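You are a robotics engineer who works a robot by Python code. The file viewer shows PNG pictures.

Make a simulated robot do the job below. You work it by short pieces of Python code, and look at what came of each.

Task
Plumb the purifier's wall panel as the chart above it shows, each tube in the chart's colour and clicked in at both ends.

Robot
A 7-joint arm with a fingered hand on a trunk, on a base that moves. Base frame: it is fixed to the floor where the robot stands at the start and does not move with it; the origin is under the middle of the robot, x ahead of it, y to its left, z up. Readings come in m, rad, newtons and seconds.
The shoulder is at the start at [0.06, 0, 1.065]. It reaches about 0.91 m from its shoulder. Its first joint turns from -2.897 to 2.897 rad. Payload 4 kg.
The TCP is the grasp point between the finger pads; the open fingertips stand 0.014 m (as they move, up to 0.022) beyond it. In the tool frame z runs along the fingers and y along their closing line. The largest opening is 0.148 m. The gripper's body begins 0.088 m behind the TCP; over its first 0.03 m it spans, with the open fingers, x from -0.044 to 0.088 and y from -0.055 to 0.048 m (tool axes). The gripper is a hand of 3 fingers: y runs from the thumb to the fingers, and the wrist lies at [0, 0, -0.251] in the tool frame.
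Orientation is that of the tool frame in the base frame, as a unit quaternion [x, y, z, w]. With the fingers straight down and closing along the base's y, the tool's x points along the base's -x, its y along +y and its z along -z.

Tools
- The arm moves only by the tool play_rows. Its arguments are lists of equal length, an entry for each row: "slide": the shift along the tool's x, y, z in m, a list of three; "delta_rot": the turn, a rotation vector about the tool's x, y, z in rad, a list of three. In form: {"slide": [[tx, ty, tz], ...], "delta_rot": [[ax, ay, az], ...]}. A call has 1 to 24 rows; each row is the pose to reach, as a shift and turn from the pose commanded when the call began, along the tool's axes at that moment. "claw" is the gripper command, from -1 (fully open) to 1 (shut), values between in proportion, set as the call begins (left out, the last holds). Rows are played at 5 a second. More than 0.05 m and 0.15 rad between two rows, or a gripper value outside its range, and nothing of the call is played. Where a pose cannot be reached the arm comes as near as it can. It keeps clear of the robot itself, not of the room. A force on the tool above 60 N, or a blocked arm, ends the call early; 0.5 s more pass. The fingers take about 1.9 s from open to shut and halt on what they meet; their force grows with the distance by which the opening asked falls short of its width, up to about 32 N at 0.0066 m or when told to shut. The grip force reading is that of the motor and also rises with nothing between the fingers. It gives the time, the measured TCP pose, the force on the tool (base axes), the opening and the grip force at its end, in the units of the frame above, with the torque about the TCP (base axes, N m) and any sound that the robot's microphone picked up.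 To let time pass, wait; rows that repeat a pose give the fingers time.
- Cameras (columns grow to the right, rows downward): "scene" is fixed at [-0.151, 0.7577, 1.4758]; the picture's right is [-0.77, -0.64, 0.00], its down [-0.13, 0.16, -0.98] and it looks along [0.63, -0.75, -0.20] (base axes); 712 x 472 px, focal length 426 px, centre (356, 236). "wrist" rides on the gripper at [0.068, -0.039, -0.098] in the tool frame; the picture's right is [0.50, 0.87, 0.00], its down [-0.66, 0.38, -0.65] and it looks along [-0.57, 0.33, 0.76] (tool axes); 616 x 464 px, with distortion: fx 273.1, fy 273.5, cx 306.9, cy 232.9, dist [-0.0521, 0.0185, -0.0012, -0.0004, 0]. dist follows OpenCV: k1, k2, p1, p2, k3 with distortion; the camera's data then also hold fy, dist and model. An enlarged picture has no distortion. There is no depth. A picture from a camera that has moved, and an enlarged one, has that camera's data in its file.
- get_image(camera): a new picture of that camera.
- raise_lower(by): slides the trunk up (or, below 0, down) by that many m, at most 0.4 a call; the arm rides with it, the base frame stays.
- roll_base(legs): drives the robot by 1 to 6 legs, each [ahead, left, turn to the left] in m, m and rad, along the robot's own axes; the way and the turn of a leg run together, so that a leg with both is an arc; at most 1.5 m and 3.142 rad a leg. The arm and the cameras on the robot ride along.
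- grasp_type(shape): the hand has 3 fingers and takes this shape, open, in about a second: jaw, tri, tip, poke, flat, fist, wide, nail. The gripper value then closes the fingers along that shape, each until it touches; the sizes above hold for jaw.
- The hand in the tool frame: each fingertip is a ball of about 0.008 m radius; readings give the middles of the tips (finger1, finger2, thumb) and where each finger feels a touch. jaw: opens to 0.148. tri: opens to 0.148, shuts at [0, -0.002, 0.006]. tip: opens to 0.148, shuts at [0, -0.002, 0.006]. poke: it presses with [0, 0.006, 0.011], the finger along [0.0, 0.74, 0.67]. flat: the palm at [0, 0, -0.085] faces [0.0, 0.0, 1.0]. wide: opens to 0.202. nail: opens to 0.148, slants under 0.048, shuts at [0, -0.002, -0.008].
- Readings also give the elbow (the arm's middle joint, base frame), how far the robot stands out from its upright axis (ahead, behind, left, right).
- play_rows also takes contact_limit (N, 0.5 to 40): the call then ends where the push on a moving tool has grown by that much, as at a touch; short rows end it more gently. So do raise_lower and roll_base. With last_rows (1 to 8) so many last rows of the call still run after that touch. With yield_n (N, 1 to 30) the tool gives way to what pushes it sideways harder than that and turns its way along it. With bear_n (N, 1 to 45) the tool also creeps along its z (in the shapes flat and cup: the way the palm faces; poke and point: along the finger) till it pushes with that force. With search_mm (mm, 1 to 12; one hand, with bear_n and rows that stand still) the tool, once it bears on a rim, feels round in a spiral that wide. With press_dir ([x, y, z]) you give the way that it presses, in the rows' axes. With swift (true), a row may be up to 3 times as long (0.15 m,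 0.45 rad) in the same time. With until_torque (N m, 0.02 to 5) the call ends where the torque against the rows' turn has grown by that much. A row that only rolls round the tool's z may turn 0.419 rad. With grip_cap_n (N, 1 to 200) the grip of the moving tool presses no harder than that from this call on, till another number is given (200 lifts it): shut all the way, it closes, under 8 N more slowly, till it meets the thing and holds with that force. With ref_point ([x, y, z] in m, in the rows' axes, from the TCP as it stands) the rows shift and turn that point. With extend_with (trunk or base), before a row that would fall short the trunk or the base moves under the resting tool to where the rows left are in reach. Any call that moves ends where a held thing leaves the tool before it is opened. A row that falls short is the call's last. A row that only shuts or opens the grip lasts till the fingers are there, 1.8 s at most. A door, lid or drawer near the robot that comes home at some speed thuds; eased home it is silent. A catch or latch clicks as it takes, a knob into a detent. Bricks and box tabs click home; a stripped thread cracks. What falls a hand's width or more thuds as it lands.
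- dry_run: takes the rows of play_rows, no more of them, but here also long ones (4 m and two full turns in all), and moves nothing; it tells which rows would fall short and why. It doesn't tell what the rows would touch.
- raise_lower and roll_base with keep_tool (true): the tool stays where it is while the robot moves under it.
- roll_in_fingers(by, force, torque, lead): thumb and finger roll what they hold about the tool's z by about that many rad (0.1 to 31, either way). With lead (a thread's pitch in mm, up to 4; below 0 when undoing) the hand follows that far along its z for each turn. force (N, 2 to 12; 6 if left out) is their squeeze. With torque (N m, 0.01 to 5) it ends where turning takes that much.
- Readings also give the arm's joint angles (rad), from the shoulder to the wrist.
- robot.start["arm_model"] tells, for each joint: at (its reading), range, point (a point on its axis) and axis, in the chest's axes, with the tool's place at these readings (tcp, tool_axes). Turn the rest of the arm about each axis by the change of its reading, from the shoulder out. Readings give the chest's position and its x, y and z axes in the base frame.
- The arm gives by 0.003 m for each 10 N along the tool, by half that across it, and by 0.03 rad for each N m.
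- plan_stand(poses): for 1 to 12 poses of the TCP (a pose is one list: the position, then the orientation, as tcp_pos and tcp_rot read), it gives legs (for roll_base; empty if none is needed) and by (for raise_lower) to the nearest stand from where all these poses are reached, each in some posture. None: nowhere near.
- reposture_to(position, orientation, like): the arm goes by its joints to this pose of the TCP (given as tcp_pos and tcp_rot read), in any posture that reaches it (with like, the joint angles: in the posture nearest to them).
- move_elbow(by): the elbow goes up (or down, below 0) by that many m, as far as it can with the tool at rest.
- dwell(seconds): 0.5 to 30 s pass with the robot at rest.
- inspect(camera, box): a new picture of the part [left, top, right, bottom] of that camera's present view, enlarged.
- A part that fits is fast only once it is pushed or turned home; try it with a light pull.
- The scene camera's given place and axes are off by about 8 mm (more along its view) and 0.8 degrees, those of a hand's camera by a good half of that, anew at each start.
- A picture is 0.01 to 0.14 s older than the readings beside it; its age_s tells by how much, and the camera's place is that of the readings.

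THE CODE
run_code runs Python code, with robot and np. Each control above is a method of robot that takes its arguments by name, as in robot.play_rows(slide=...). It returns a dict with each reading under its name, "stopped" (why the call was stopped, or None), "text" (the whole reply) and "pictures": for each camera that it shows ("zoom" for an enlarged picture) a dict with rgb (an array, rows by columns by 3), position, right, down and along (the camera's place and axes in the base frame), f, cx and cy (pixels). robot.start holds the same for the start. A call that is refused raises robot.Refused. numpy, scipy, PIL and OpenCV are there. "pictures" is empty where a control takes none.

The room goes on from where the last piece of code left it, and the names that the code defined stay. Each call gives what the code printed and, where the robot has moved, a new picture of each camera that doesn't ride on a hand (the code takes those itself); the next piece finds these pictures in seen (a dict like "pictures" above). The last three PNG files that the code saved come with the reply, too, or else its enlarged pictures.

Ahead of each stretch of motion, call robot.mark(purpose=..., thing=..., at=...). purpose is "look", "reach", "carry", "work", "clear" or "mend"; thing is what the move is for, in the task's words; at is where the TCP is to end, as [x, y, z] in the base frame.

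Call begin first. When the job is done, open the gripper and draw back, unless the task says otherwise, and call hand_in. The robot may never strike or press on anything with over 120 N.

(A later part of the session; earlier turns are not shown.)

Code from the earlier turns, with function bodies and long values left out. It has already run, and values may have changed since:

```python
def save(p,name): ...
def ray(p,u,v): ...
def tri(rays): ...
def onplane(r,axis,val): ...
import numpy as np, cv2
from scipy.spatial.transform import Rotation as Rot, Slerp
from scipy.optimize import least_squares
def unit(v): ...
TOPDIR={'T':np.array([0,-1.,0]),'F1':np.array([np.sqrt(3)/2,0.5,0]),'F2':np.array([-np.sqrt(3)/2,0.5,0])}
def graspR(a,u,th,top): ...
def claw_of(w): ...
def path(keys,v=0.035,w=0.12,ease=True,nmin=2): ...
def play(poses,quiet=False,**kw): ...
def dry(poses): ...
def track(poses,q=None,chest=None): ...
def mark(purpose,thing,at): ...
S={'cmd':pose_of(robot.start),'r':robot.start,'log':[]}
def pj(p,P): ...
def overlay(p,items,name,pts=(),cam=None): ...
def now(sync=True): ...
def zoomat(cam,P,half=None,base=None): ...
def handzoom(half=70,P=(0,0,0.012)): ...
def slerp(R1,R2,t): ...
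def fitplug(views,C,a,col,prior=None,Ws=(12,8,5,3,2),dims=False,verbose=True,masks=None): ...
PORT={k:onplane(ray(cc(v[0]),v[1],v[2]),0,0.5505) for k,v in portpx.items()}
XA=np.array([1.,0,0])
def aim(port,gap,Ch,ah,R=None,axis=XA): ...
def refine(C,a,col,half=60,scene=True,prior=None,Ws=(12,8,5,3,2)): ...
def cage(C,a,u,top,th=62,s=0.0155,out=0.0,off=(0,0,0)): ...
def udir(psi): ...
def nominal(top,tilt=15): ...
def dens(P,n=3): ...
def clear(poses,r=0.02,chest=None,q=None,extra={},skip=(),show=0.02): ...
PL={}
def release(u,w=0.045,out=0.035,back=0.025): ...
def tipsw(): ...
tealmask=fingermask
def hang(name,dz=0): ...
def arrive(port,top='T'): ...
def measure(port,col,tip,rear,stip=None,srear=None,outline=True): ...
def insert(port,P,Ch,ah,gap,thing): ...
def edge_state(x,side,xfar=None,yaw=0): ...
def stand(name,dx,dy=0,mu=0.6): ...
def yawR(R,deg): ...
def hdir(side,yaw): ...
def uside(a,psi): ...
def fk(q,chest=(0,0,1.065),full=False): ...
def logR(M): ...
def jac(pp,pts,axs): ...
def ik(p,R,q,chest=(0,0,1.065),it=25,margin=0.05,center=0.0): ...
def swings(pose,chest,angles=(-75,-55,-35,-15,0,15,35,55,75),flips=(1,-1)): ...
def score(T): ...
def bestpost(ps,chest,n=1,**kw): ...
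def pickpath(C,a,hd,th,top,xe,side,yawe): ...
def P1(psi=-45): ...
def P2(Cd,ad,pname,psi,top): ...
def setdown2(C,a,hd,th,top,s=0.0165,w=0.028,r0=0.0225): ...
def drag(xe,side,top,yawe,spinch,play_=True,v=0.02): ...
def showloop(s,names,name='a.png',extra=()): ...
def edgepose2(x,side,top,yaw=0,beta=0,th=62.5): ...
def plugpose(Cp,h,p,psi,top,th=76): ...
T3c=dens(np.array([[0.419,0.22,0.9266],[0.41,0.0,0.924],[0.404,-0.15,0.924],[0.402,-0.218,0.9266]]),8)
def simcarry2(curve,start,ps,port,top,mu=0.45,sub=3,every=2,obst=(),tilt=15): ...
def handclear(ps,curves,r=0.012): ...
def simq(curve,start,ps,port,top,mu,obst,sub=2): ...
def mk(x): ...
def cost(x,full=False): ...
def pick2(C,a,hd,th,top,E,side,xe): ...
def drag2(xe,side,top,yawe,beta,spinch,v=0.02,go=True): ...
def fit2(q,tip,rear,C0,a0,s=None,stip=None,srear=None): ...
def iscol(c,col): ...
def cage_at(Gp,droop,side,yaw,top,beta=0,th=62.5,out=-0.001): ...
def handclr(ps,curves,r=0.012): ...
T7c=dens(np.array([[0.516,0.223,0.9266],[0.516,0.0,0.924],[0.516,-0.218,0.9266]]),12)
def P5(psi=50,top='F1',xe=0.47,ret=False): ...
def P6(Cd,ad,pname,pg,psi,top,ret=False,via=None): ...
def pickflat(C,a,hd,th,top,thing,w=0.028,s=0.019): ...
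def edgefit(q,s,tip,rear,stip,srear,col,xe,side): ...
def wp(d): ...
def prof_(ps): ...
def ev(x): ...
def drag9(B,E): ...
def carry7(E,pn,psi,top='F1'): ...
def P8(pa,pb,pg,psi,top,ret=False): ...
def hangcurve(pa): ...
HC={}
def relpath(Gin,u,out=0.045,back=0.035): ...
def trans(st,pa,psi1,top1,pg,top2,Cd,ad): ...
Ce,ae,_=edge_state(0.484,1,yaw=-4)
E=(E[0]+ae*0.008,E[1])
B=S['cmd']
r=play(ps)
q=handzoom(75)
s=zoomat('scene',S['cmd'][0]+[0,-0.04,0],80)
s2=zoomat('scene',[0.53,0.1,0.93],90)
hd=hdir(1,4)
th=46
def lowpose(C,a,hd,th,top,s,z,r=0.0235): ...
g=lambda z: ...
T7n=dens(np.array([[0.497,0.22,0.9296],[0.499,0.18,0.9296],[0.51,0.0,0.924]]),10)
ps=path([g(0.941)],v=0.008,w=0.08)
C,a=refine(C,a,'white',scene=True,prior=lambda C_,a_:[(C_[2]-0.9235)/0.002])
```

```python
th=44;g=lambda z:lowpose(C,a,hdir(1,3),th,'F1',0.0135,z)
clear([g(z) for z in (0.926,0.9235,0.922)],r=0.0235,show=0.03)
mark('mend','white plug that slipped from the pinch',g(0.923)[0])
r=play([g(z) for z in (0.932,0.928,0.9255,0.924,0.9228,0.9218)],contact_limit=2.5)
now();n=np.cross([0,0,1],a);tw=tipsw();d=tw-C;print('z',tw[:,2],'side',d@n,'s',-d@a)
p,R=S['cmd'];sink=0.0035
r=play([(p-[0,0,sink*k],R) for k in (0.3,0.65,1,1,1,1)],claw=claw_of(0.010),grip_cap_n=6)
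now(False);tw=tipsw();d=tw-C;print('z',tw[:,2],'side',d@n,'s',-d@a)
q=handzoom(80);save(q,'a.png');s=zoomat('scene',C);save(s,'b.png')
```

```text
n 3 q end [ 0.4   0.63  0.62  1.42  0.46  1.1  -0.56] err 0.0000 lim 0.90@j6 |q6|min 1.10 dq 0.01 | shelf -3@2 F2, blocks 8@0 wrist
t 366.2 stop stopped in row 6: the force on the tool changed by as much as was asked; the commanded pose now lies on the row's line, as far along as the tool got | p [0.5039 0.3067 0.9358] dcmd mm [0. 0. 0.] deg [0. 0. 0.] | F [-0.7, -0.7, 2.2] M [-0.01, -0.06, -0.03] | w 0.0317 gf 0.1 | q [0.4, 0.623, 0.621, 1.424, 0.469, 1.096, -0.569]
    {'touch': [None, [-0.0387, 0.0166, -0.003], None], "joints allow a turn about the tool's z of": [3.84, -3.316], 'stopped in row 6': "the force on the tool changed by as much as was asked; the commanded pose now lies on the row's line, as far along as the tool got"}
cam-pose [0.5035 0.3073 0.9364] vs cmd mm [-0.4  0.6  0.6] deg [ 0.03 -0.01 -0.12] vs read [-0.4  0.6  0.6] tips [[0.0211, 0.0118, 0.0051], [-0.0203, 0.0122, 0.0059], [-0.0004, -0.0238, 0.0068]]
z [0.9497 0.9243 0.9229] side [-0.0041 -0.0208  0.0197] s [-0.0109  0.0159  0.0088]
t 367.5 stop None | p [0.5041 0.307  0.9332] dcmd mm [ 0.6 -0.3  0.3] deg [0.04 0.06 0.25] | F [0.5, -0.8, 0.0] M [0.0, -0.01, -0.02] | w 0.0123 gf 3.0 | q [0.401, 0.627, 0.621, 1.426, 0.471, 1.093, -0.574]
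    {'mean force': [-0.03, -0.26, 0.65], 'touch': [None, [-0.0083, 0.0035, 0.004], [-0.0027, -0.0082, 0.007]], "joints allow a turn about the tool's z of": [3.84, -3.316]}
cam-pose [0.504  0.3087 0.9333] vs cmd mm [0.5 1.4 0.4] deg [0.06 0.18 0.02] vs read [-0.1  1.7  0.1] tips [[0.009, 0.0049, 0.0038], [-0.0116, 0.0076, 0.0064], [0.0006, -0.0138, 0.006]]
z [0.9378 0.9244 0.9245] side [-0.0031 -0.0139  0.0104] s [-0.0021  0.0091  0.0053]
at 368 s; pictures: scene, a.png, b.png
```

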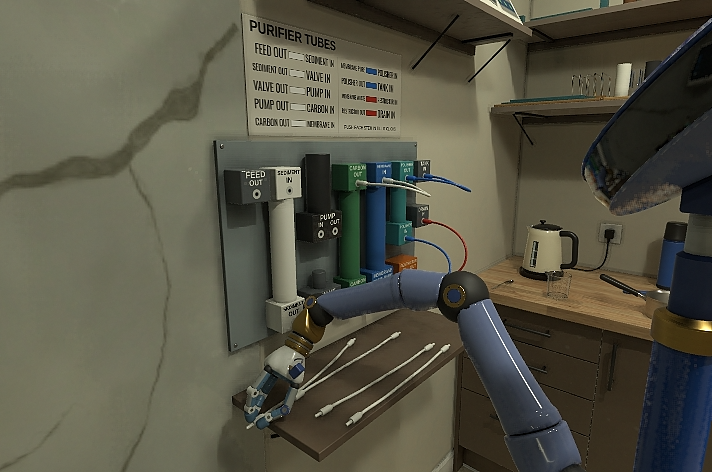

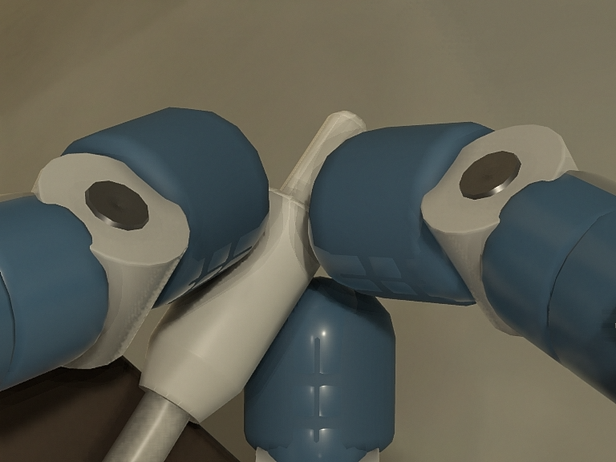

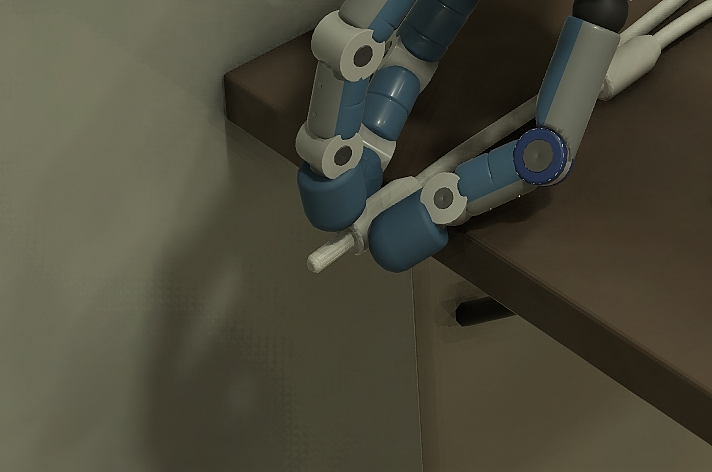

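```python
B=S['cmd'];Ce,ae,_=edge_state(0.493,1,yaw=-3);E=edgepose2(0.493,1,'F1',0,0,th=61);E=(E[0]+ae*0.0125,E[1])
ps=path([(B[0]+[-0.003,0.025,0.001],slerp(B[1],E[1],0.4)),(E[0]+[0,0,0.014],E[1]),(E[0]+[0,0,0.004],E[1])],v=0.009,w=0.08);clear(ps,r=0.014,show=0.03)
mark('carry','draw the plug out over the shelf\'s end',ps[-1][0]);r=play(ps)
if np.linalg.norm(np.array(r['tcp_pos'])-ps[-1][0])<0.012:
    p,R=S['cmd'];mark('reach','three-finger grip on the collar',p-[0,0.004,0.001])
    play([(p-np.array([0,0.004,0.001])*k,R) for k in (0,0,0.5,1)],claw=claw_of(0.034),grip_cap_n=200)
now();q=handzoom(75);save(q,'a.png');s=zoomat('scene',S['cmd'][0]+[0,-0.04,0],80);save(s,'b.png')
```

```text
n 9 q end [ 0.25  0.65  0.59  1.43  0.38  1.02 -0.49] err 0.0001 lim 0.92@j6 |q6|min 1.02 dq 0.02 | shelf 1@0 F2, blocks 9@3 wrist
t 369.8 stop None | p [0.4934 0.3605 0.9042] dcmd mm [ 1.  -0.5  0.5] deg [-0.3  -0.04  0.16] | F [-0.1, 0.5, 0.0] M [0.04, -0.01, -0.04] | w 0.0114 gf 3.1 | q [0.241, 0.648, 0.588, 1.426, 0.377, 1.025, -0.485]
    {'touch': [None, [-0.0089, 0.002, 0.0042], [-0.0016, -0.0092, 0.0061]], "joints allow a turn about the tool's z of": [3.84, -3.316]}
t 372.0 stop None | p [0.4938 0.355  0.9018] dcmd mm [ 1.4 -2.  -0.9] deg [-0.28 -0.16  0.02] | F [-0.4, -0.5, 0.6] M [0.02, 0.0, -0.03] | w 0.0337 gf 0.1 | q [0.251, 0.648, 0.588, 1.429, 0.379, 1.026, -0.494]
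    {"joints allow a turn about the tool's z of": [3.84, -3.316]}
cam-pose [0.4936 0.3568 0.9036] vs cmd mm [ 1.2 -0.1  0.8] deg [-0.28 -0.09 -0.05] vs read [-0.2  1.8  1.8] tips [[0.0208, 0.0117, 0.0049], [-0.0209, 0.0125, 0.0058], [0.0001, -0.0254, 0.0064]]
at 372 s; pictures: scene, a.png, b.png
```

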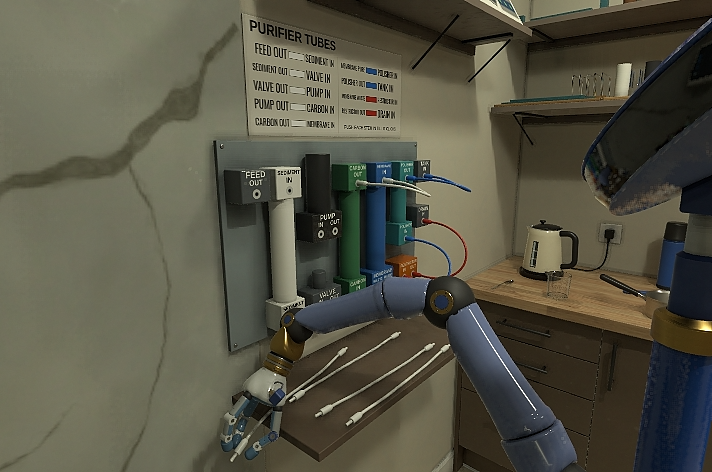

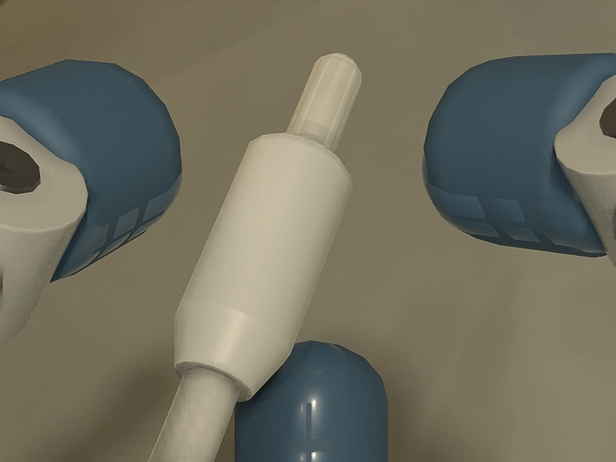

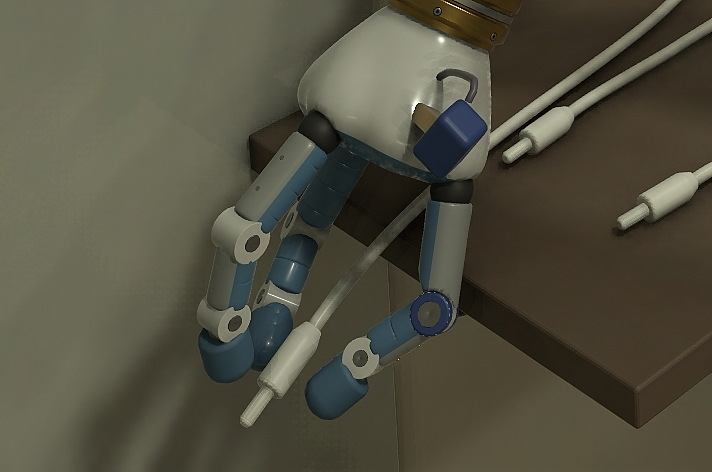

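```python
WTHR=70
C,a,dr,yw=edgefit(q,s,(340,65),(211,380),(246,423),(311,327),'white',0.493,1)
for yh in (0,-2):
    g=cage_at(C-a*0.015,dr,1,yh,'F1',th=61.5);print(g[0]-S['cmd'][0]);clear([g],r=0.024)
```

```text
[0.4861 0.369  0.8942] [-0.1751  0.905  -0.3877]
C [0.4864 0.3689 0.8943] a [-0.1652  0.9014 -0.4003] n [262, 84] med res [0.2, 0.22]
droop 23.594379953826323 yaw -10.385211689088381
[-0.0047 -0.0049 -0.0002]
  n 1 q end [ 0.25  0.63  0.58  1.45  0.37  1.03 -0.49] err 0.0000 lim 0.98@j6 |q6|min 1.03 dq 0.00 | shelf 5@0 T, blocks 14@0 wrist
[-0.0046 -0.0049 -0.0002]
  n 1 q end [ 0.25  0.64  0.58  1.42  0.36  1.06 -0.51] err 0.0000 lim 0.95@j6 |q6|min 1.06 dq 0.00 | shelf 4@0 T, blocks 9@0 wrist
at 372 s; pictures: a.png, b.png
```

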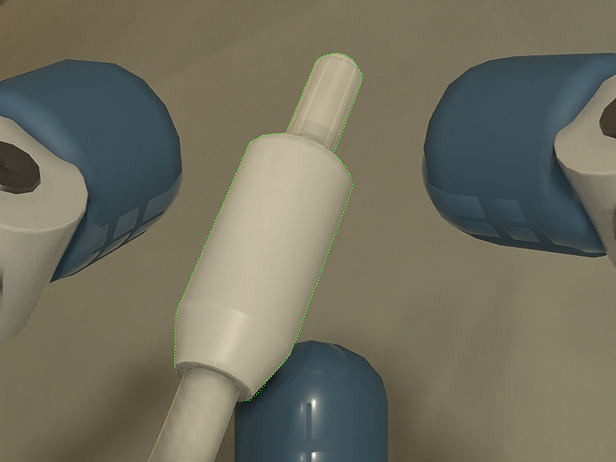

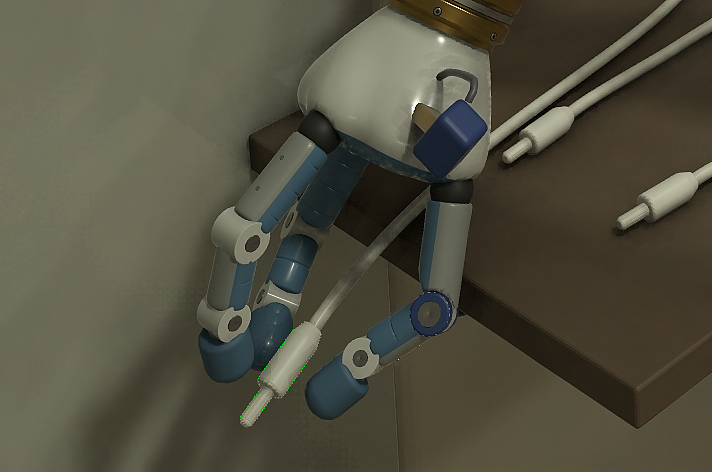

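```python
g=cage_at(C-a*0.0155,dr,1,-2,'F1',th=61.5)
mark('reach','three-finger grip on the white collar',g[0])
r=play([g]*6,claw=1,grip_cap_n=7)
now(False);q=handzoom(75);save(q,'a.png')
s2=zoomat('scene',[0.53,0.1,0.93],90);save(s2,'b.png')
E=S['cmd'];top='F1';psi=-20;Ch,ah=nominal(top,14);port=PORT['SED_IN'];G=aim(port,0.026,Ch,ah,graspR(XA,udir(psi),76,top))
keys=[(E[0]+[0.025,0.07,0.10],yawR(E[1],-6)),plugpose((0.565,0.44,1.28),62,0,0,top),plugpose((0.49,0.31,1.38),20,0,psi*0.7,top),(G[0]-XA*0.02,G[1]),G]
ps=path(keys,v=0.042,w=0.13);clear(ps+[aim(port,x,Ch,ah,G[1]) for x in (0.005,-0.016)],r=0.012,show=0.05)
curve=np.array([C-a*0.03,[0.498,0.287,0.924],[0.512,0.2,0.924],[0.55,0.05,0.924],[0.58,-0.03,0.9266]])
t=simcarry2(curve,E,ps,'SED_IN','F1',mu=0.4,obst={'T3':T3c,'T7':T7n})
```

```text
t 373.6 stop None | p [0.4889 0.3496 0.9025] dcmd mm [-0.1 -1.9 -1.1] deg [ 0.13  0.32 -0.01] | F [-0.1, 0.3, 0.3] M [0.01, 0.03, -0.01] | w 0.0121 gf 6.8 | q [0.25, 0.648, 0.585, 1.421, 0.36, 1.065, -0.504]
    {'mean force': [-0.15, -0.11, 0.02], 'touch': [[0.0072, 0.0041, 0.0074], [-0.005, 0.0032, 0.004], [0.0003, -0.0057, 0.0045]], "joints allow a turn about the tool's z of": [3.84, -3.316]}
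cam-pose [0.4869 0.3532 0.9021] vs cmd mm [-2.2  1.7 -1.4] deg [0.18 0.47 0.05] vs read [-2.   3.6 -0.4] tips [[0.012, 0.0071, 0.0052], [-0.0104, 0.0045, 0.0048], [0.0008, -0.0122, 0.0054]]
  n 22 q end [ 0.69 -0.03  0.67  1.21  0.17  0.63  1.26] err 0.0001 lim 0.86@j6 |q6|min 0.63 dq 0.18 | shelf 24@0 T, wall 43@7 F2, blocks 3@21 F1, feed 3@21 F1
   mu 0.4 tip [[0.57, -0.03, 0.92], [0.56, 0.01, 0.92], [0.54, 0.06, 0.92], [0.52, 0.11, 0.92], [0.48, 0.2, 0.92], [0.44, 0.27, 0.96], [0.39, 0.26, 0.99], [0.34, 0.24, 1.02], [0.32, 0.21, 1.04], [0.32, 0.16, 1.04], [0.34, 0.16, 1.04], [0.37, 0.16, 1.04]] rest C [0.383 0.158 1.043] a [-0.12 -0.   -0.99] {'T3': (0.056, 9), 'T7': (0.003, 7)}
at 375 s; pictures: scene, a.png, b.png
```

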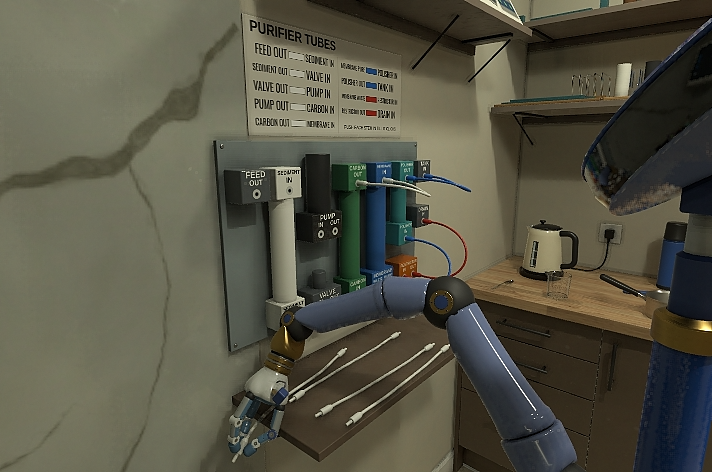

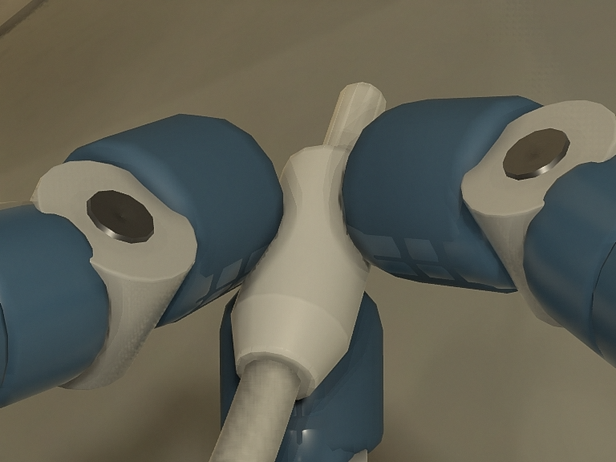

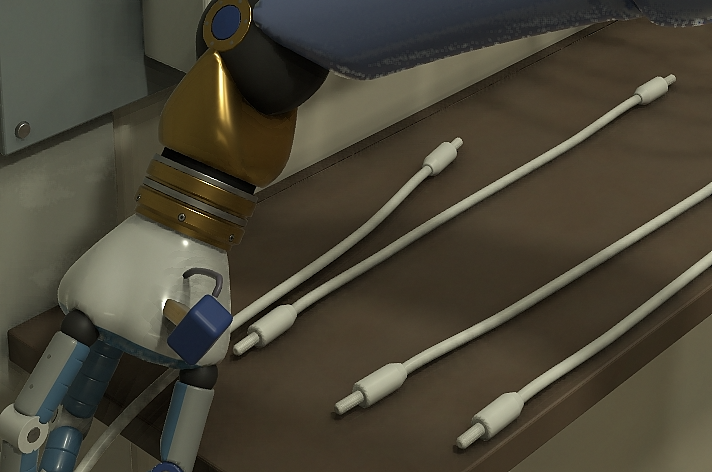

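```python
for keys in ([(E[0]+[0.06,0.10,0.07],yawR(E[1],-5)),plugpose((0.57,0.52,1.18),75,0,0,top),plugpose((0.53,0.40,1.37),40,0,psi*0.5,top),(G[0]+[-0.02,0.03,0],G[1]),G],
             [(E[0]+[0.07,0.11,0.06],yawR(E[1],-8)),plugpose((0.575,0.54,1.14),74,0,0,top),plugpose((0.54,0.42,1.37),42,0,psi*0.5,top),(G[0]+[-0.02,0.03,0],G[1]),G]):
    ps=path(keys,v=0.044,w=0.135);clear(ps+[aim(port,x,Ch,ah,G[1]) for x in (0.005,-0.016)],r=0.012,show=0.05)
    t=simcarry2(curve,E,ps,'SED_IN','F1',mu=0.4,obst={'T3':T3c,'T7':T7n})
rr=dry(ps)
```

```text
n 22 q end [ 0.53 -0.03  0.52  1.21  0.15  0.63  1.27] err 0.0001 lim 0.84@j6 |q6|min 0.63 dq 0.17 | shelf 25@0 T, wall 15@5 F2, panel 32@3 wrist, blocks 3@21 F1, feed 3@21 F1
   mu 0.4 tip [[0.57, -0.02, 0.93], [0.55, 0.03, 0.92], [0.55, 0.09, 0.92], [0.54, 0.14, 0.92], [0.52, 0.21, 0.92], [0.46, 0.31, 0.94], [0.4, 0.28, 1.0], [0.36, 0.25, 1.03], [0.33, 0.21, 1.03], [0.33, 0.17, 1.04], [0.34, 0.16, 1.04], [0.37, 0.16, 1.04]] rest C [0.383 0.158 1.043] a [-0.12  0.   -0.99] {'T3': (0.089, 9), 'T7': (0.015, 0)}
  n 23 q end [ 0.43 -0.03  0.43  1.21  0.15  0.62  1.28] err 0.0001 lim 0.89@j4 |q6|min 0.62 dq 0.17 | shelf 24@0 T, wall 10@5 F2, panel 31@3 wrist, blocks 3@22 F1, feed 3@22 F1
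   mu 0.4 tip [[0.57, -0.02, 0.93], [0.55, 0.03, 0.92], [0.55, 0.09, 0.92], [0.54, 0.14, 0.92], [0.53, 0.19, 0.92], [0.48, 0.29, 0.92], [0.43, 0.31, 0.98], [0.38, 0.27, 1.02], [0.35, 0.23, 1.03], [0.32, 0.19, 1.03], [0.33, 0.16, 1.04], [0.36, 0.16, 1.04]] rest C [0.383 0.158 1.043] a [-0.12  0.   -0.99] {'T3': (0.089, 10), 'T7': (0.015, 0)}
every row is in reach
fingertips at the last pose, as now bent (base frame): [[0.5, 0.153, 1.389], [0.495, 0.151, 1.366], [0.494, 0.169, 1.373]]
at 379 s; pictures: scene
```

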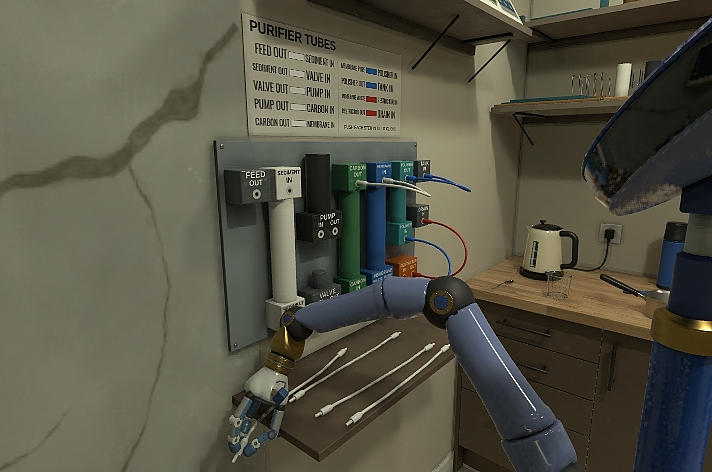

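```python
keys=[(E[0]+[0.05,0.10,0.07],yawR(E[1],-5)),plugpose((0.567,0.52,1.18),75,0,0,top),plugpose((0.53,0.40,1.37),40,0,psi*0.5,top),(G[0]+[-0.02,0.03,0],G[1]),G]
ps=path(keys,v=0.044,w=0.135);clear(ps,r=0.012,show=0.05);rr=dry(ps)
if 'every row' in rr['text']:
    mark('carry','white tube to SEDIMENT IN',G[0])
    r=play(ps,claw=1,grip_cap_n=21)
    q,s,P=arrive(port)
```

```text
n 20 q end [ 0.51 -0.17  0.41  1.33  0.33  0.64  1.16] err 0.0001 lim 0.87@j6 |q6|min 0.63 dq 0.18 | shelf 26@0 T, wall 21@5 F2, panel 39@3 wrist, blocks 7@0 wrist, feed 44@15 F1
every row is in reach
fingertips at the last pose, as now bent (base frame): [[0.5, 0.153, 1.389], [0.495, 0.15, 1.366], [0.494, 0.169, 1.373]]
t 387.2 stop None | p [0.4917 0.156  1.3766] dcmd mm [ 2.8 -1.9 -0.8] deg [ 0.17  0.15 -0.1 ] | F [-1.1, 0.2, -0.9] M [0.03, -0.04, -0.01] | w 0.0109 gf 14.8 | q [0.471, -0.155, 0.387, 1.325, 0.314, 0.639, 1.173]
    {'touch': [[0.0094, 0.0053, 0.006], [-0.0025, 0.0029, 0.004], [0.0011, -0.0041, 0.0041]], "joints allow a turn about the tool's z of": [2.269, -4.363]}
cam-pose [0.493  0.1571 1.3781] vs cmd mm [ 4.1 -0.9  0.8] deg [ 0.24  0.14 -0.11] vs read [1.3 1.1 1.5] tips [[0.0126, 0.0076, 0.0051], [-0.0076, 0.0041, 0.0042], [-0.0005, -0.0094, 0.0047]]
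port [0.551  0.159  1.3782] R [9.45   3.7695] n [72, 72] res 0.32
   vs table mm [0.4 0.7 2. ]
at 388 s; pictures: scene, a.png, b.png
```

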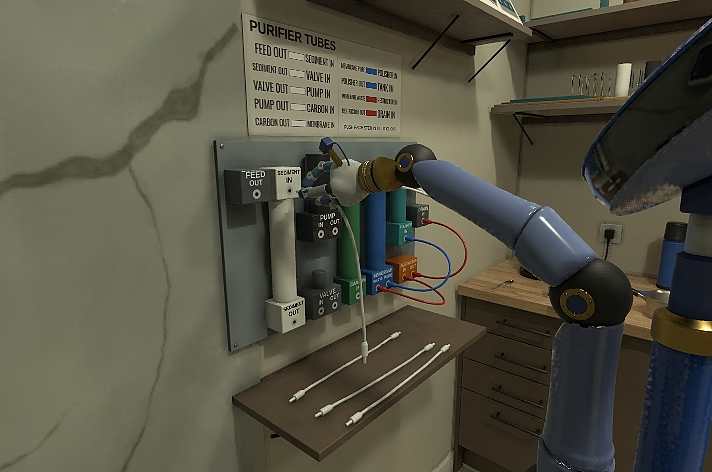

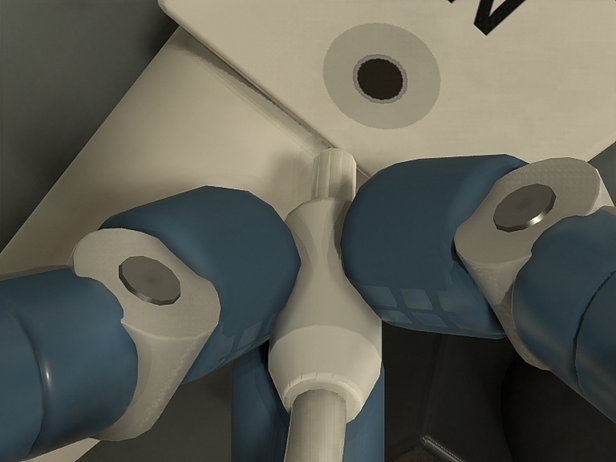

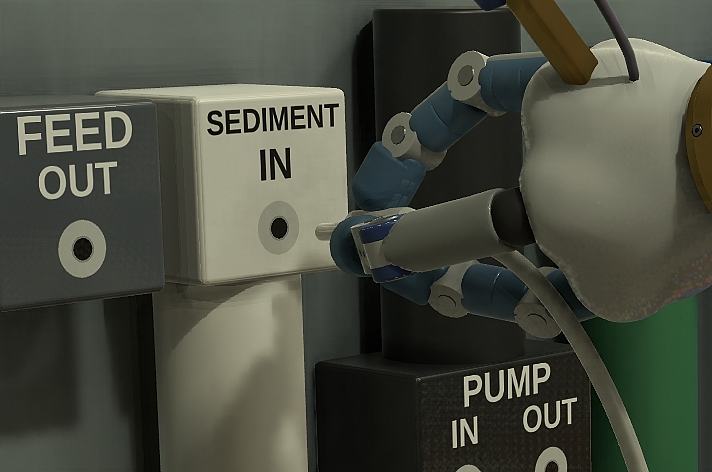

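```python
WTHR=70
P,Ch,ah,gap=measure(PORT['SED_IN'],'white',(335,161),(322,400),(317,231),None)
print(P,Ch,ah,gap)
```

```text
pts res [ 0.4 -1.3 -0.2  0.3 -0.5  0.5 -0.   0.3 -0.1  0.9  1.3]
   tilt from z 8.8 toward az -17 | s [12.5 16.2 14.1] dist [10.9 11.6 11.3] tip [ 0.0082 -0.0003  0.0341]
C [0.0051 0.0008 0.0188] a [ 0.1201 -0.0382  0.992 ] n [72] med res [0.24]
   tilt from z 7.2 toward az -18 | s [12.9 16.1 14.2] dist [11.1 11.2 11.4] tip [0.007  0.0002 0.0345]
   outline vs points: tip mm [-1.2  0.5  0.4] deg 1.6
   scene: port along ray mm [0.6] res [1.7 1.9 0.5]
tip-port mm [-23.6   2.4  -0.3] axis deg (left,up) [ 8.3 -6. ]
[0.5515 0.1589 1.3779] [0.0055 0.0006 0.0186] [ 0.1333 -0.0409  0.9902] 0.023611690165452393
at 388 s; pictures: a.png, b.png
```

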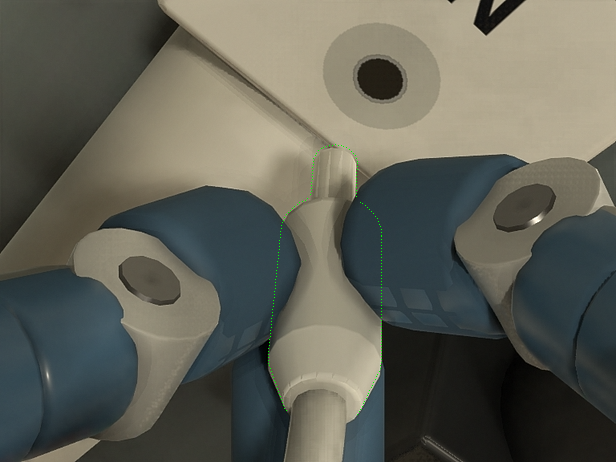

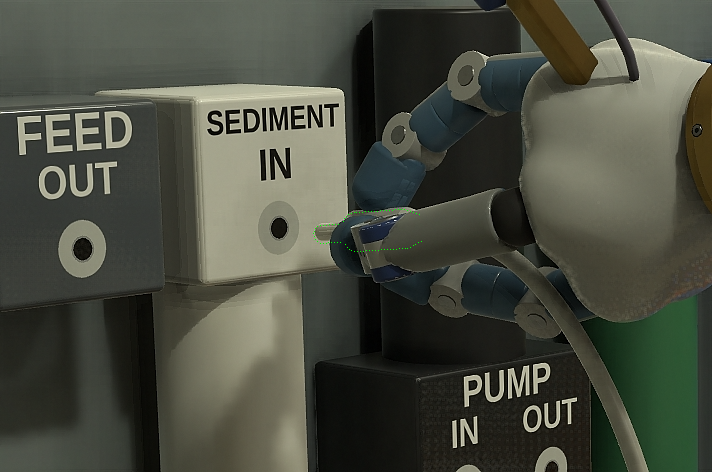

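```python
def feel(P,Ch,ah,g0,limit=5,deep=0.010):
    gs=[g for g in (0.016,0.011,0.007,0.004) if g<g0-0.002]+[0.002,0.0005]+list(-np.arange(0.001,deep+1e-6,0.0015))
    ps=[aim(P,g,Ch,ah) for g in gs];p,R=S['cmd'];ang=Rot.from_matrix(ps[0][1]@R.T).magnitude();n=int(ang/0.07)
    pre=[(p+(ps[0][0]-p)*k/(n+1),slerp(R,ps[0][1],k/(n+1))) for k in range(1,n+1)]
    return play(pre+ps,contact_limit=limit)
ok=insert(PORT['SED_IN'],P,Ch,ah,gap,'push the white stem into SEDIMENT IN till it clicks')
```

```text
t 391.9 stop None | p [0.5212 0.1611 1.3737] dcmd mm [-3.8  1.3 -1.1] deg [0.03 0.21 0.42] | F [-2.9, -0.9, -1.5] M [-0.02, -0.01, -0.02] | w 0.011 gf 21.1 | q [0.703, -0.141, 0.712, 1.384, -0.106, 0.431, 1.606]
    {'touch': [[0.0065, 0.0053, 0.0052], [-0.0041, 0.0041, 0.0045], [0.0018, -0.0049, 0.0042]], "joints allow a turn about the tool's z of": [2.094, -4.887]}
cam-pose [0.5222 0.1618 1.3745] vs cmd mm [-2.7  2.  -0.2] deg [0.03 0.21 0.33] vs read [1.  0.7 0.8] tips [[0.0107, 0.0069, 0.0041], [-0.0083, 0.004, 0.005], [0.0002, -0.0099, 0.0052]]
tip-port mm [ 5.8  2.2 -0.4] axis deg (left,up) [ 0.3 -0.2]
t 394.9 stop None | p [0.534  0.1596 1.3736] dcmd mm [-6.5 -2.2 -0.9] deg [-0.   -0.1  -0.07] | F [-16.9, -1.6, -3.7] M [0.0, -0.01, -0.05] | w 0.0115 gf 21.0 | q [0.742, -0.084, 0.796, 1.339, -0.239, 0.438, 1.698]
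    {'touch': [[0.0068, 0.0053, 0.0044], [-0.005, 0.0043, 0.0044], [0.0011, -0.0032, 0.0037]], "joints allow a turn about the tool's z of": [2.094, -4.712], 'heard': 'snap'}
t 396.6 stop None | p [0.5322 0.1585 1.3724] dcmd mm [ 4.5 -3.3 -2.1] deg [-0.08 -0.09  0.02] | F [7.8, -0.1, 2.0] M [0.02, -0.03, 0.0] | w 0.0105 gf 20.9 | q [0.728, -0.11, 0.759, 1.36, -0.178, 0.429, 1.655]
    {'mean force': [7.63, -1.86, 2.05], 'touch': [[0.0077, 0.0054, 0.005], [-0.0039, 0.004, 0.0036], [0.0009, -0.004, 0.0043]], "joints allow a turn about the tool's z of": [2.094, -4.712]}
   moved back mm 1.8
cam-pose [0.5337 0.1606 1.3736] vs cmd mm [ 6.  -1.1 -0.9] deg [ 0.02 -0.16 -0.05] vs read [1.5 2.1 1.2] tips [[0.0114, 0.0076, 0.0051], [-0.0075, 0.0056, 0.0049], [0.0003, -0.0092, 0.0043]]
tip-port mm [17.2  1.  -1.2] axis deg (left,up) [ 0.3 -0. ]
SNAP
at 397 s; pictures: scene, a.png, b.png
```

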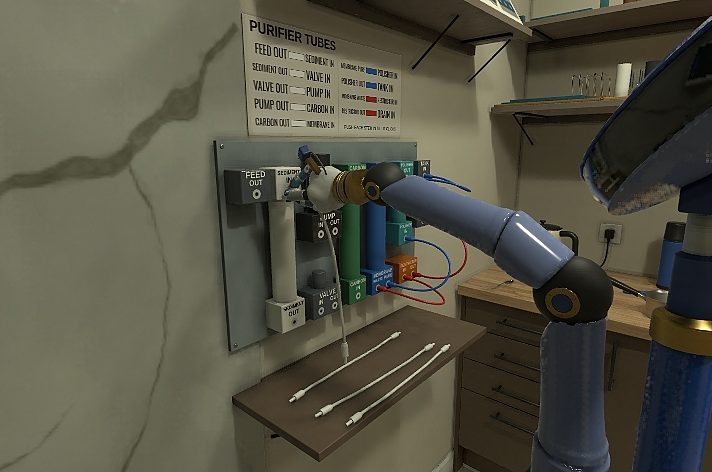

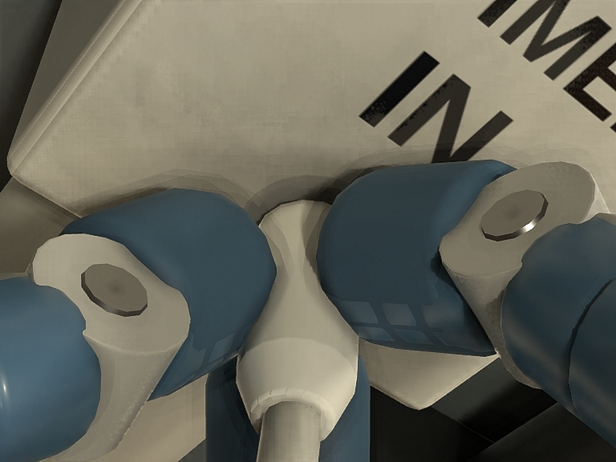

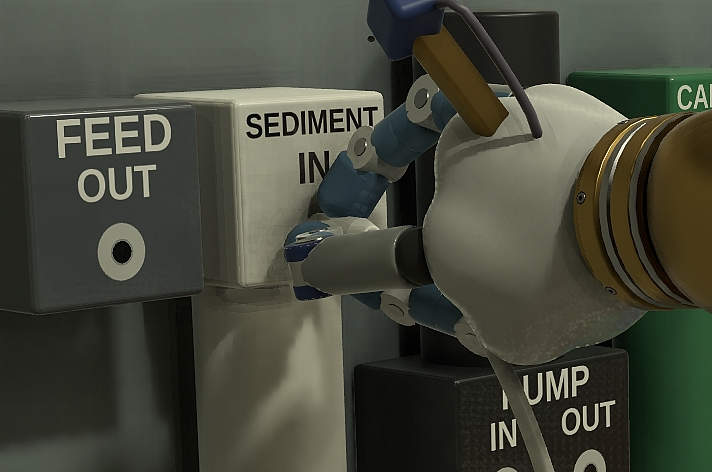

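```python
Cd,ad=hang('SED_IN');Cd=Cd+[-0.002,0.003,0];pg=220;U=uside(ad,pg);pre=cage(Cd,ad,U,'T',th=63,out=0.042)
p,R=S['cmd'];rl=relpath((p,R),udir(-30),out=0.045,back=0.035);q0=clear(rl,r=0.03,show=0.04)
tr=trans(rl[-1],'SED_IN',-20,'F1',pg,'T',Cd,ad);q1=clear(tr,r=0.03,q=q0,extra={'hang':HC['SED_IN']},show=0.05);print(score(track(tr,q0)))
p8=P8('SED_IN','FEED_OUT',pg,80,'T');clear(p8,r=0.013,q=q1,show=0.05);print(score(track(p8,q1)))
s=zoomat('scene',Cd);overlay(s,[(Cd,ad)],'a.png')
```

```text
n 5 q end [ 0.63 -0.18  0.55  1.29  0.08  0.56  1.42] err 0.0000 lim 1.20@j4 |q6|min 0.44 dq 0.07 | blocks 6@0 F1, feed 6@0 F1
  n 20 q end [-0.02 -0.13 -0.23  1.74  0.33  1.32 -0.94] err 0.0001 lim 0.68@j6 |q6|min 0.57 dq 0.27 | blocks 49@0 F1, feed 49@0 F1, hang 27@0 T
0.3524590677176811
  n 26 q end [ 1.53 -0.56  1.26  1.28  0.2   0.48  2.1 ] err 0.0000 lim 0.69@j6 |q6|min 0.48 dq 0.16 | blocks 38@25 F1, feed 3@25 T
0.49756401723797417
at 397 s; pictures: a.png
```

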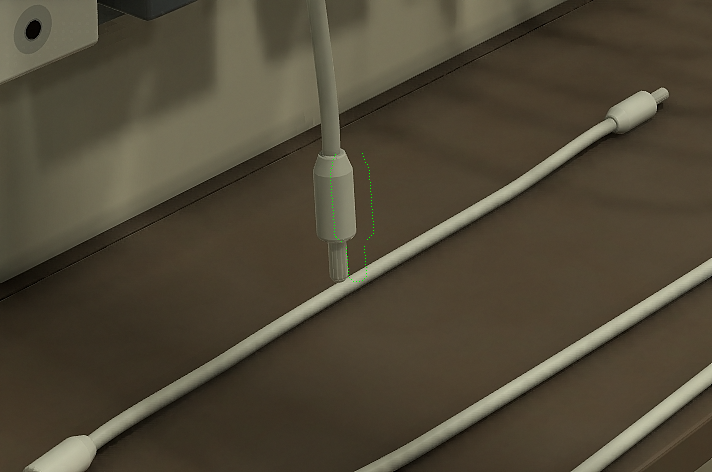

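```python
release(udir(-30),out=0.045,back=0.035)
tr=trans(S['cmd'],'SED_IN',-20,'F1',pg,'T',Cd,ad)
mark('reach','free end of the white tube',tr[-1][0])
play(tr);now()
q=zoomat('wrist',Cd-ad*0.007,75);s=zoomat('scene',Cd);overlay(q,[(Cd,ad)],'a.png');overlay(s,[(Cd,ad)],'b.png')
s5=zoomat('scene',Cd);print(np.abs(s5['rgb'].astype(int)-s['rgb']).mean())
```

```text
t 398.6 stop None | p [0.4898 0.1374 1.411 ] dcmd mm [ 0.1 -1.9 -2.5] deg [-0.16  0.    0.1 ] | F [1.0, -0.1, -0.1] M [0.01, 0.03, -0.02] | w 0.0452 gf 0.2 | q [0.618, -0.176, 0.532, 1.293, 0.093, 0.557, 1.412]
    {"joints allow a turn about the tool's z of": [2.094, -4.712]}
t 403.1 stop None | p [0.3544 0.1284 1.0666] dcmd mm [ 0.9 -1.5 -2.2] deg [-0.2  -0.01  0.06] | F [-0.4, 0.7, 0.0] M [-0.01, -0.05, -0.04] | w 0.0452 gf 0.1 | q [-0.007, -0.122, -0.213, 1.744, 0.33, 1.316, -0.948]
    {"joints allow a turn about the tool's z of": [4.014, -2.094]}
cam-pose [0.3531 0.129  1.0684] vs cmd mm [-0.5 -0.9 -0.5] deg [-0.23  0.14  0.05] vs read [-1.3  0.6  1.8] tips [[0.0261, 0.0146, 0.0054], [-0.0266, 0.0149, 0.0064], [-0.0005, -0.0299, 0.0059]]
0.7986445042214182
at 403 s; pictures: scene, a.png, b.png
```

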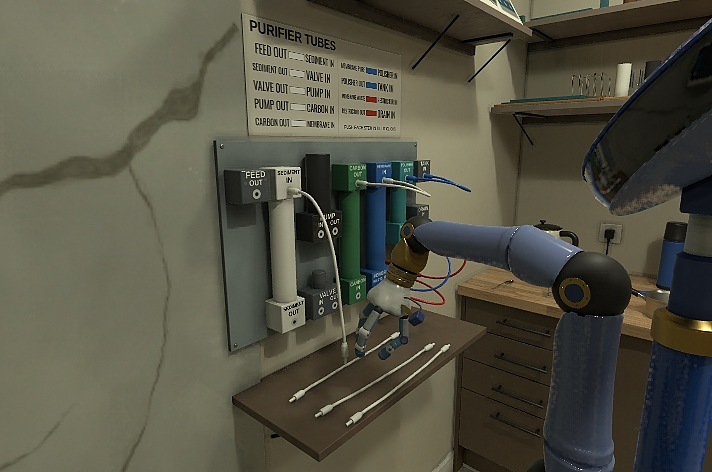

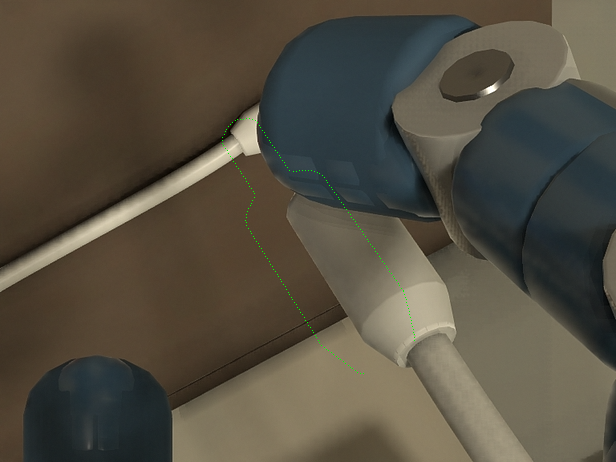

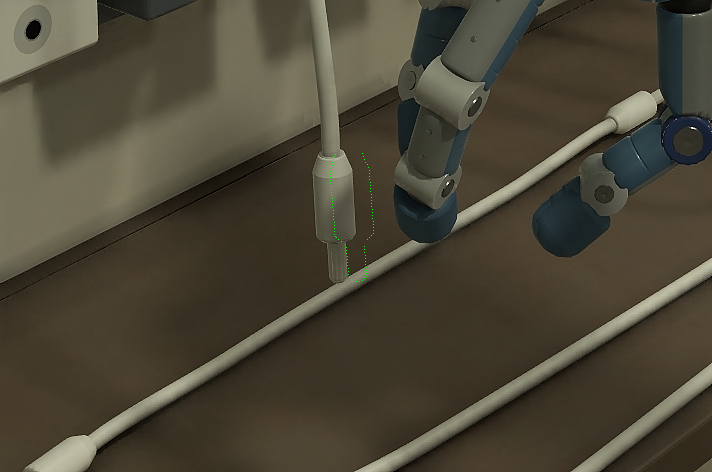

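```python
def hangfit(q,s,rear,srear,stip,a0,col,tip=None):
    B,e=tri([ray(q,*rear),ray(s,*srear)]);C0=B+a0*0.0296;print('rear',B,e)
    def f(x):
        C_=x[:3];a_=unit(x[3:]);E_=[C_+a_*0.0152,C_-a_*0.0296];o=[(pj(q,E_[1])[0]-rear)/3,(pj(s,E_)-[stip,srear]).ravel()/2,(a_-a0)/0.1,[np.linalg.norm(x[3:])-1]]
        if tip is not None:o.append((pj(q,E_[0])[0]-tip)/3)
        return np.concatenate(o)
    x=least_squares(f,np.r_[C0,a0],x_scale=[1e-3]*3+[.02]*3).x;C,a=x[:3],unit(x[3:]);print(C,a)
    C2,a2,_=fitplug([q,s],C,a,col,masks=[tealmask(q),tealmask(s,1)],Ws=(5,3,2),prior=lambda C_,a_:list((C_-C)/0.002))
    overlay(q,[(C2,a2)],'a.png');overlay(s,[(C2,a2)],'b.png');return C2,a2
WTHR=55
Cd,ad=hangfit(q,s,(426,347),(330,153),(338,281),ad,'white')
```

```text
rear [0.3914 0.1639 1.0766] [0.0005134209757447522, 0.0005134209757449045]
[0.3883 0.1651 1.0469] [-0.1002  0.0389 -0.9942]
C [0.3887 0.1644 1.0469] a [-0.0723  0.0154 -0.9973] n [120, 92] med res [0.44, 0.42]
at 403 s; pictures: a.png, b.png
```

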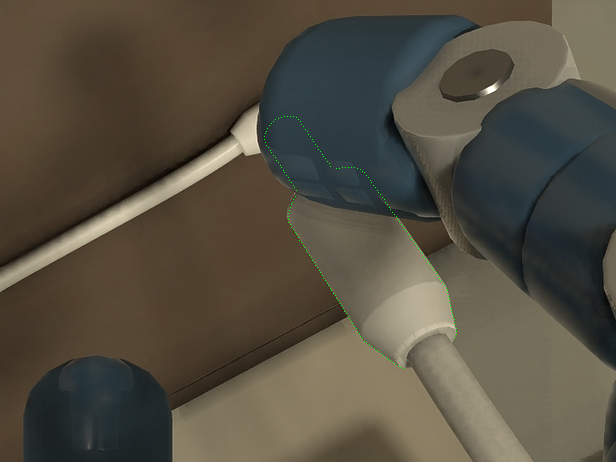

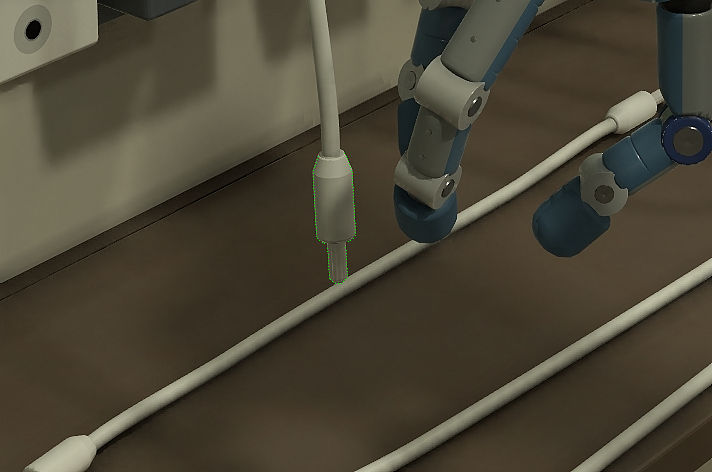

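```python
def grab2(Cd,ad,U,top,thing,th=63,s=0.0165,lift=0.0,w=0.038):
    g=cage(Cd,ad,U,top,th=th,s=s);ps=path([cage(Cd,ad,U,top,th=th,s=s,out=0.024,off=(0,0,lift)),g],v=0.012)
    mark('reach',thing,g[0]);play(ps,claw=claw_of(w));r=play([g]*3,claw=1,grip_cap_n=12)
    now(False);q=handzoom();save(q,'a.png');return q
U=uside(ad,pg);q=grab2(Cd,ad,U,'T','free end of the white tube')
```

```text
t 404.5 stop None | p [0.3906 0.161  1.0669] dcmd mm [ 2.1 -1.6 -1. ] deg [-0.26 -0.22 -0.32] | F [-0.6, 0.7, -0.2] M [0.05, 0.02, -0.01] | w 0.0383 gf 0.0 | q [-0.044, -0.038, -0.169, 1.67, 0.356, 1.271, -0.89]
    {"joints allow a turn about the tool's z of": [3.84, -2.094]}
t 406.5 stop None | p [0.3904 0.1606 1.0669] dcmd mm [ 1.9 -2.  -1. ] deg [-0.16 -0.27 -0.32] | F [0.8, -0.4, -0.1] M [-0.01, 0.01, 0.02] | w 0.0097 gf 12.3 | q [-0.044, -0.04, -0.171, 1.672, 0.358, 1.269, -0.892]
    {'mean force': [0.02, 0.03, 0.14], 'touch': [[0.0091, 0.0052, 0.0042], [-0.0045, 0.0034, 0.0054], [0.002, -0.0049, 0.006]], "joints allow a turn about the tool's z of": [3.84, -2.094]}
cam-pose [0.3901 0.161  1.0658] vs cmd mm [ 1.7 -1.6 -2.1] deg [-0.22 -0.16 -0.33] vs read [-0.3  0.4 -1.1] tips [[0.0125, 0.008, 0.0047], [-0.0092, 0.004, 0.0052], [-0.0001, -0.0094, 0.0042]]
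at 407 s; pictures: scene, a.png
```

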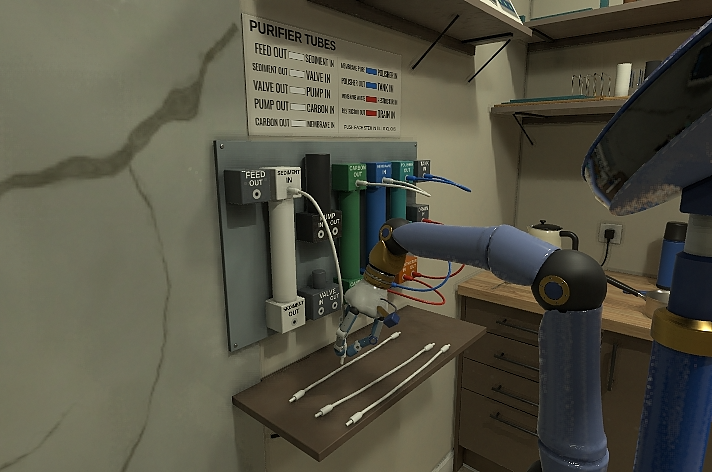

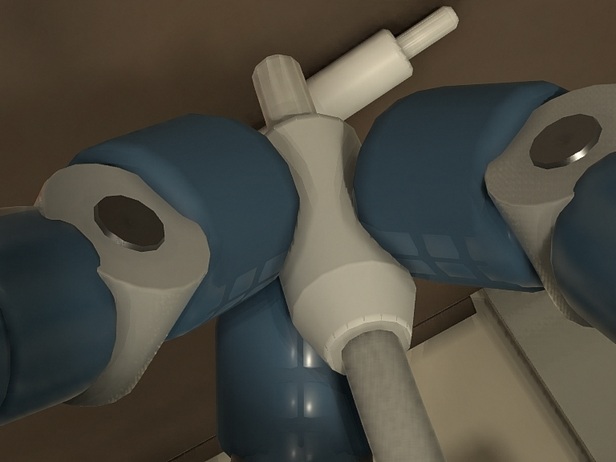

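```python
top='T';psi=85;Ch,ah=nominal(top,14);port=PORT['FEED_OUT'];G=aim(port,0.026,Ch,ah,graspR(XA,udir(psi),76,top));dps=psi-pg
keys=[plugpose((0.395,Cd[1]*0.7+port[1]*0.3,Cd[2]+0.12),0,-60,pg+dps*0.25,top),plugpose((0.43,port[1]+0.005,port[2]-0.05),0,-12,pg+dps*0.78,top),(G[0]-XA*0.03,G[1]),G]
ps=path(keys,v=0.04,w=0.135);clear(ps+[aim(port,x,Ch,ah,G[1]) for x in (0.005,-0.016)],r=0.012,show=0.05);rr=dry(ps)
if 'every row' in rr['text'] and len(ps)<=24:
    mark('carry','white tube to FEED OUT',G[0])
    r=play(ps,claw=1,grip_cap_n=21)
    q,s,P=arrive(port)
```

```text
n 24 q end [ 1.56 -0.63  1.2   1.3   0.37  0.47  1.9 ] err 0.0000 lim 0.76@j6 |q6|min 0.46 dq 0.15 | blocks 39@23 F1, feed 3@23 T
every row is in reach
fingertips at the last pose, as now bent (base frame): [[0.492, 0.232, 1.388], [0.493, 0.238, 1.366], [0.497, 0.251, 1.376]]
t 412.9 stop None | p [0.4876 0.2417 1.3758] dcmd mm [-1.4 -3.1 -0.5] deg [ 0.13 -0.13 -0.24] | F [-0.2, 0.3, -0.1] M [0.0, -0.01, 0.0] | w 0.0092 gf 21.0 | q [1.763, -1.031, 0.721, 1.436, 1.375, 0.857, 1.349]
    {'touch': [[0.0087, 0.0068, 0.0047], [-0.0033, 0.004, 0.0033], [0.0012, -0.0038, 0.0058]], "joints allow a turn about the tool's z of": [1.571, -5.76]}
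cam-pose [0.4887 0.2422 1.3759] vs cmd mm [-0.2 -2.5 -0.4] deg [ 0.13 -0.22 -0.24] vs read [1.1 0.5 0.1] tips [[0.0125, 0.008, 0.0047], [-0.008, 0.0048, 0.0051], [0.0, -0.0077, 0.0045]]
port [0.5502 0.2434 1.3772] R [9.45   3.7288] n [72, 72] res 0.35
   vs table mm [-0.5 -0.2  1. ]
at 414 s; pictures: scene, a.png, b.png
```

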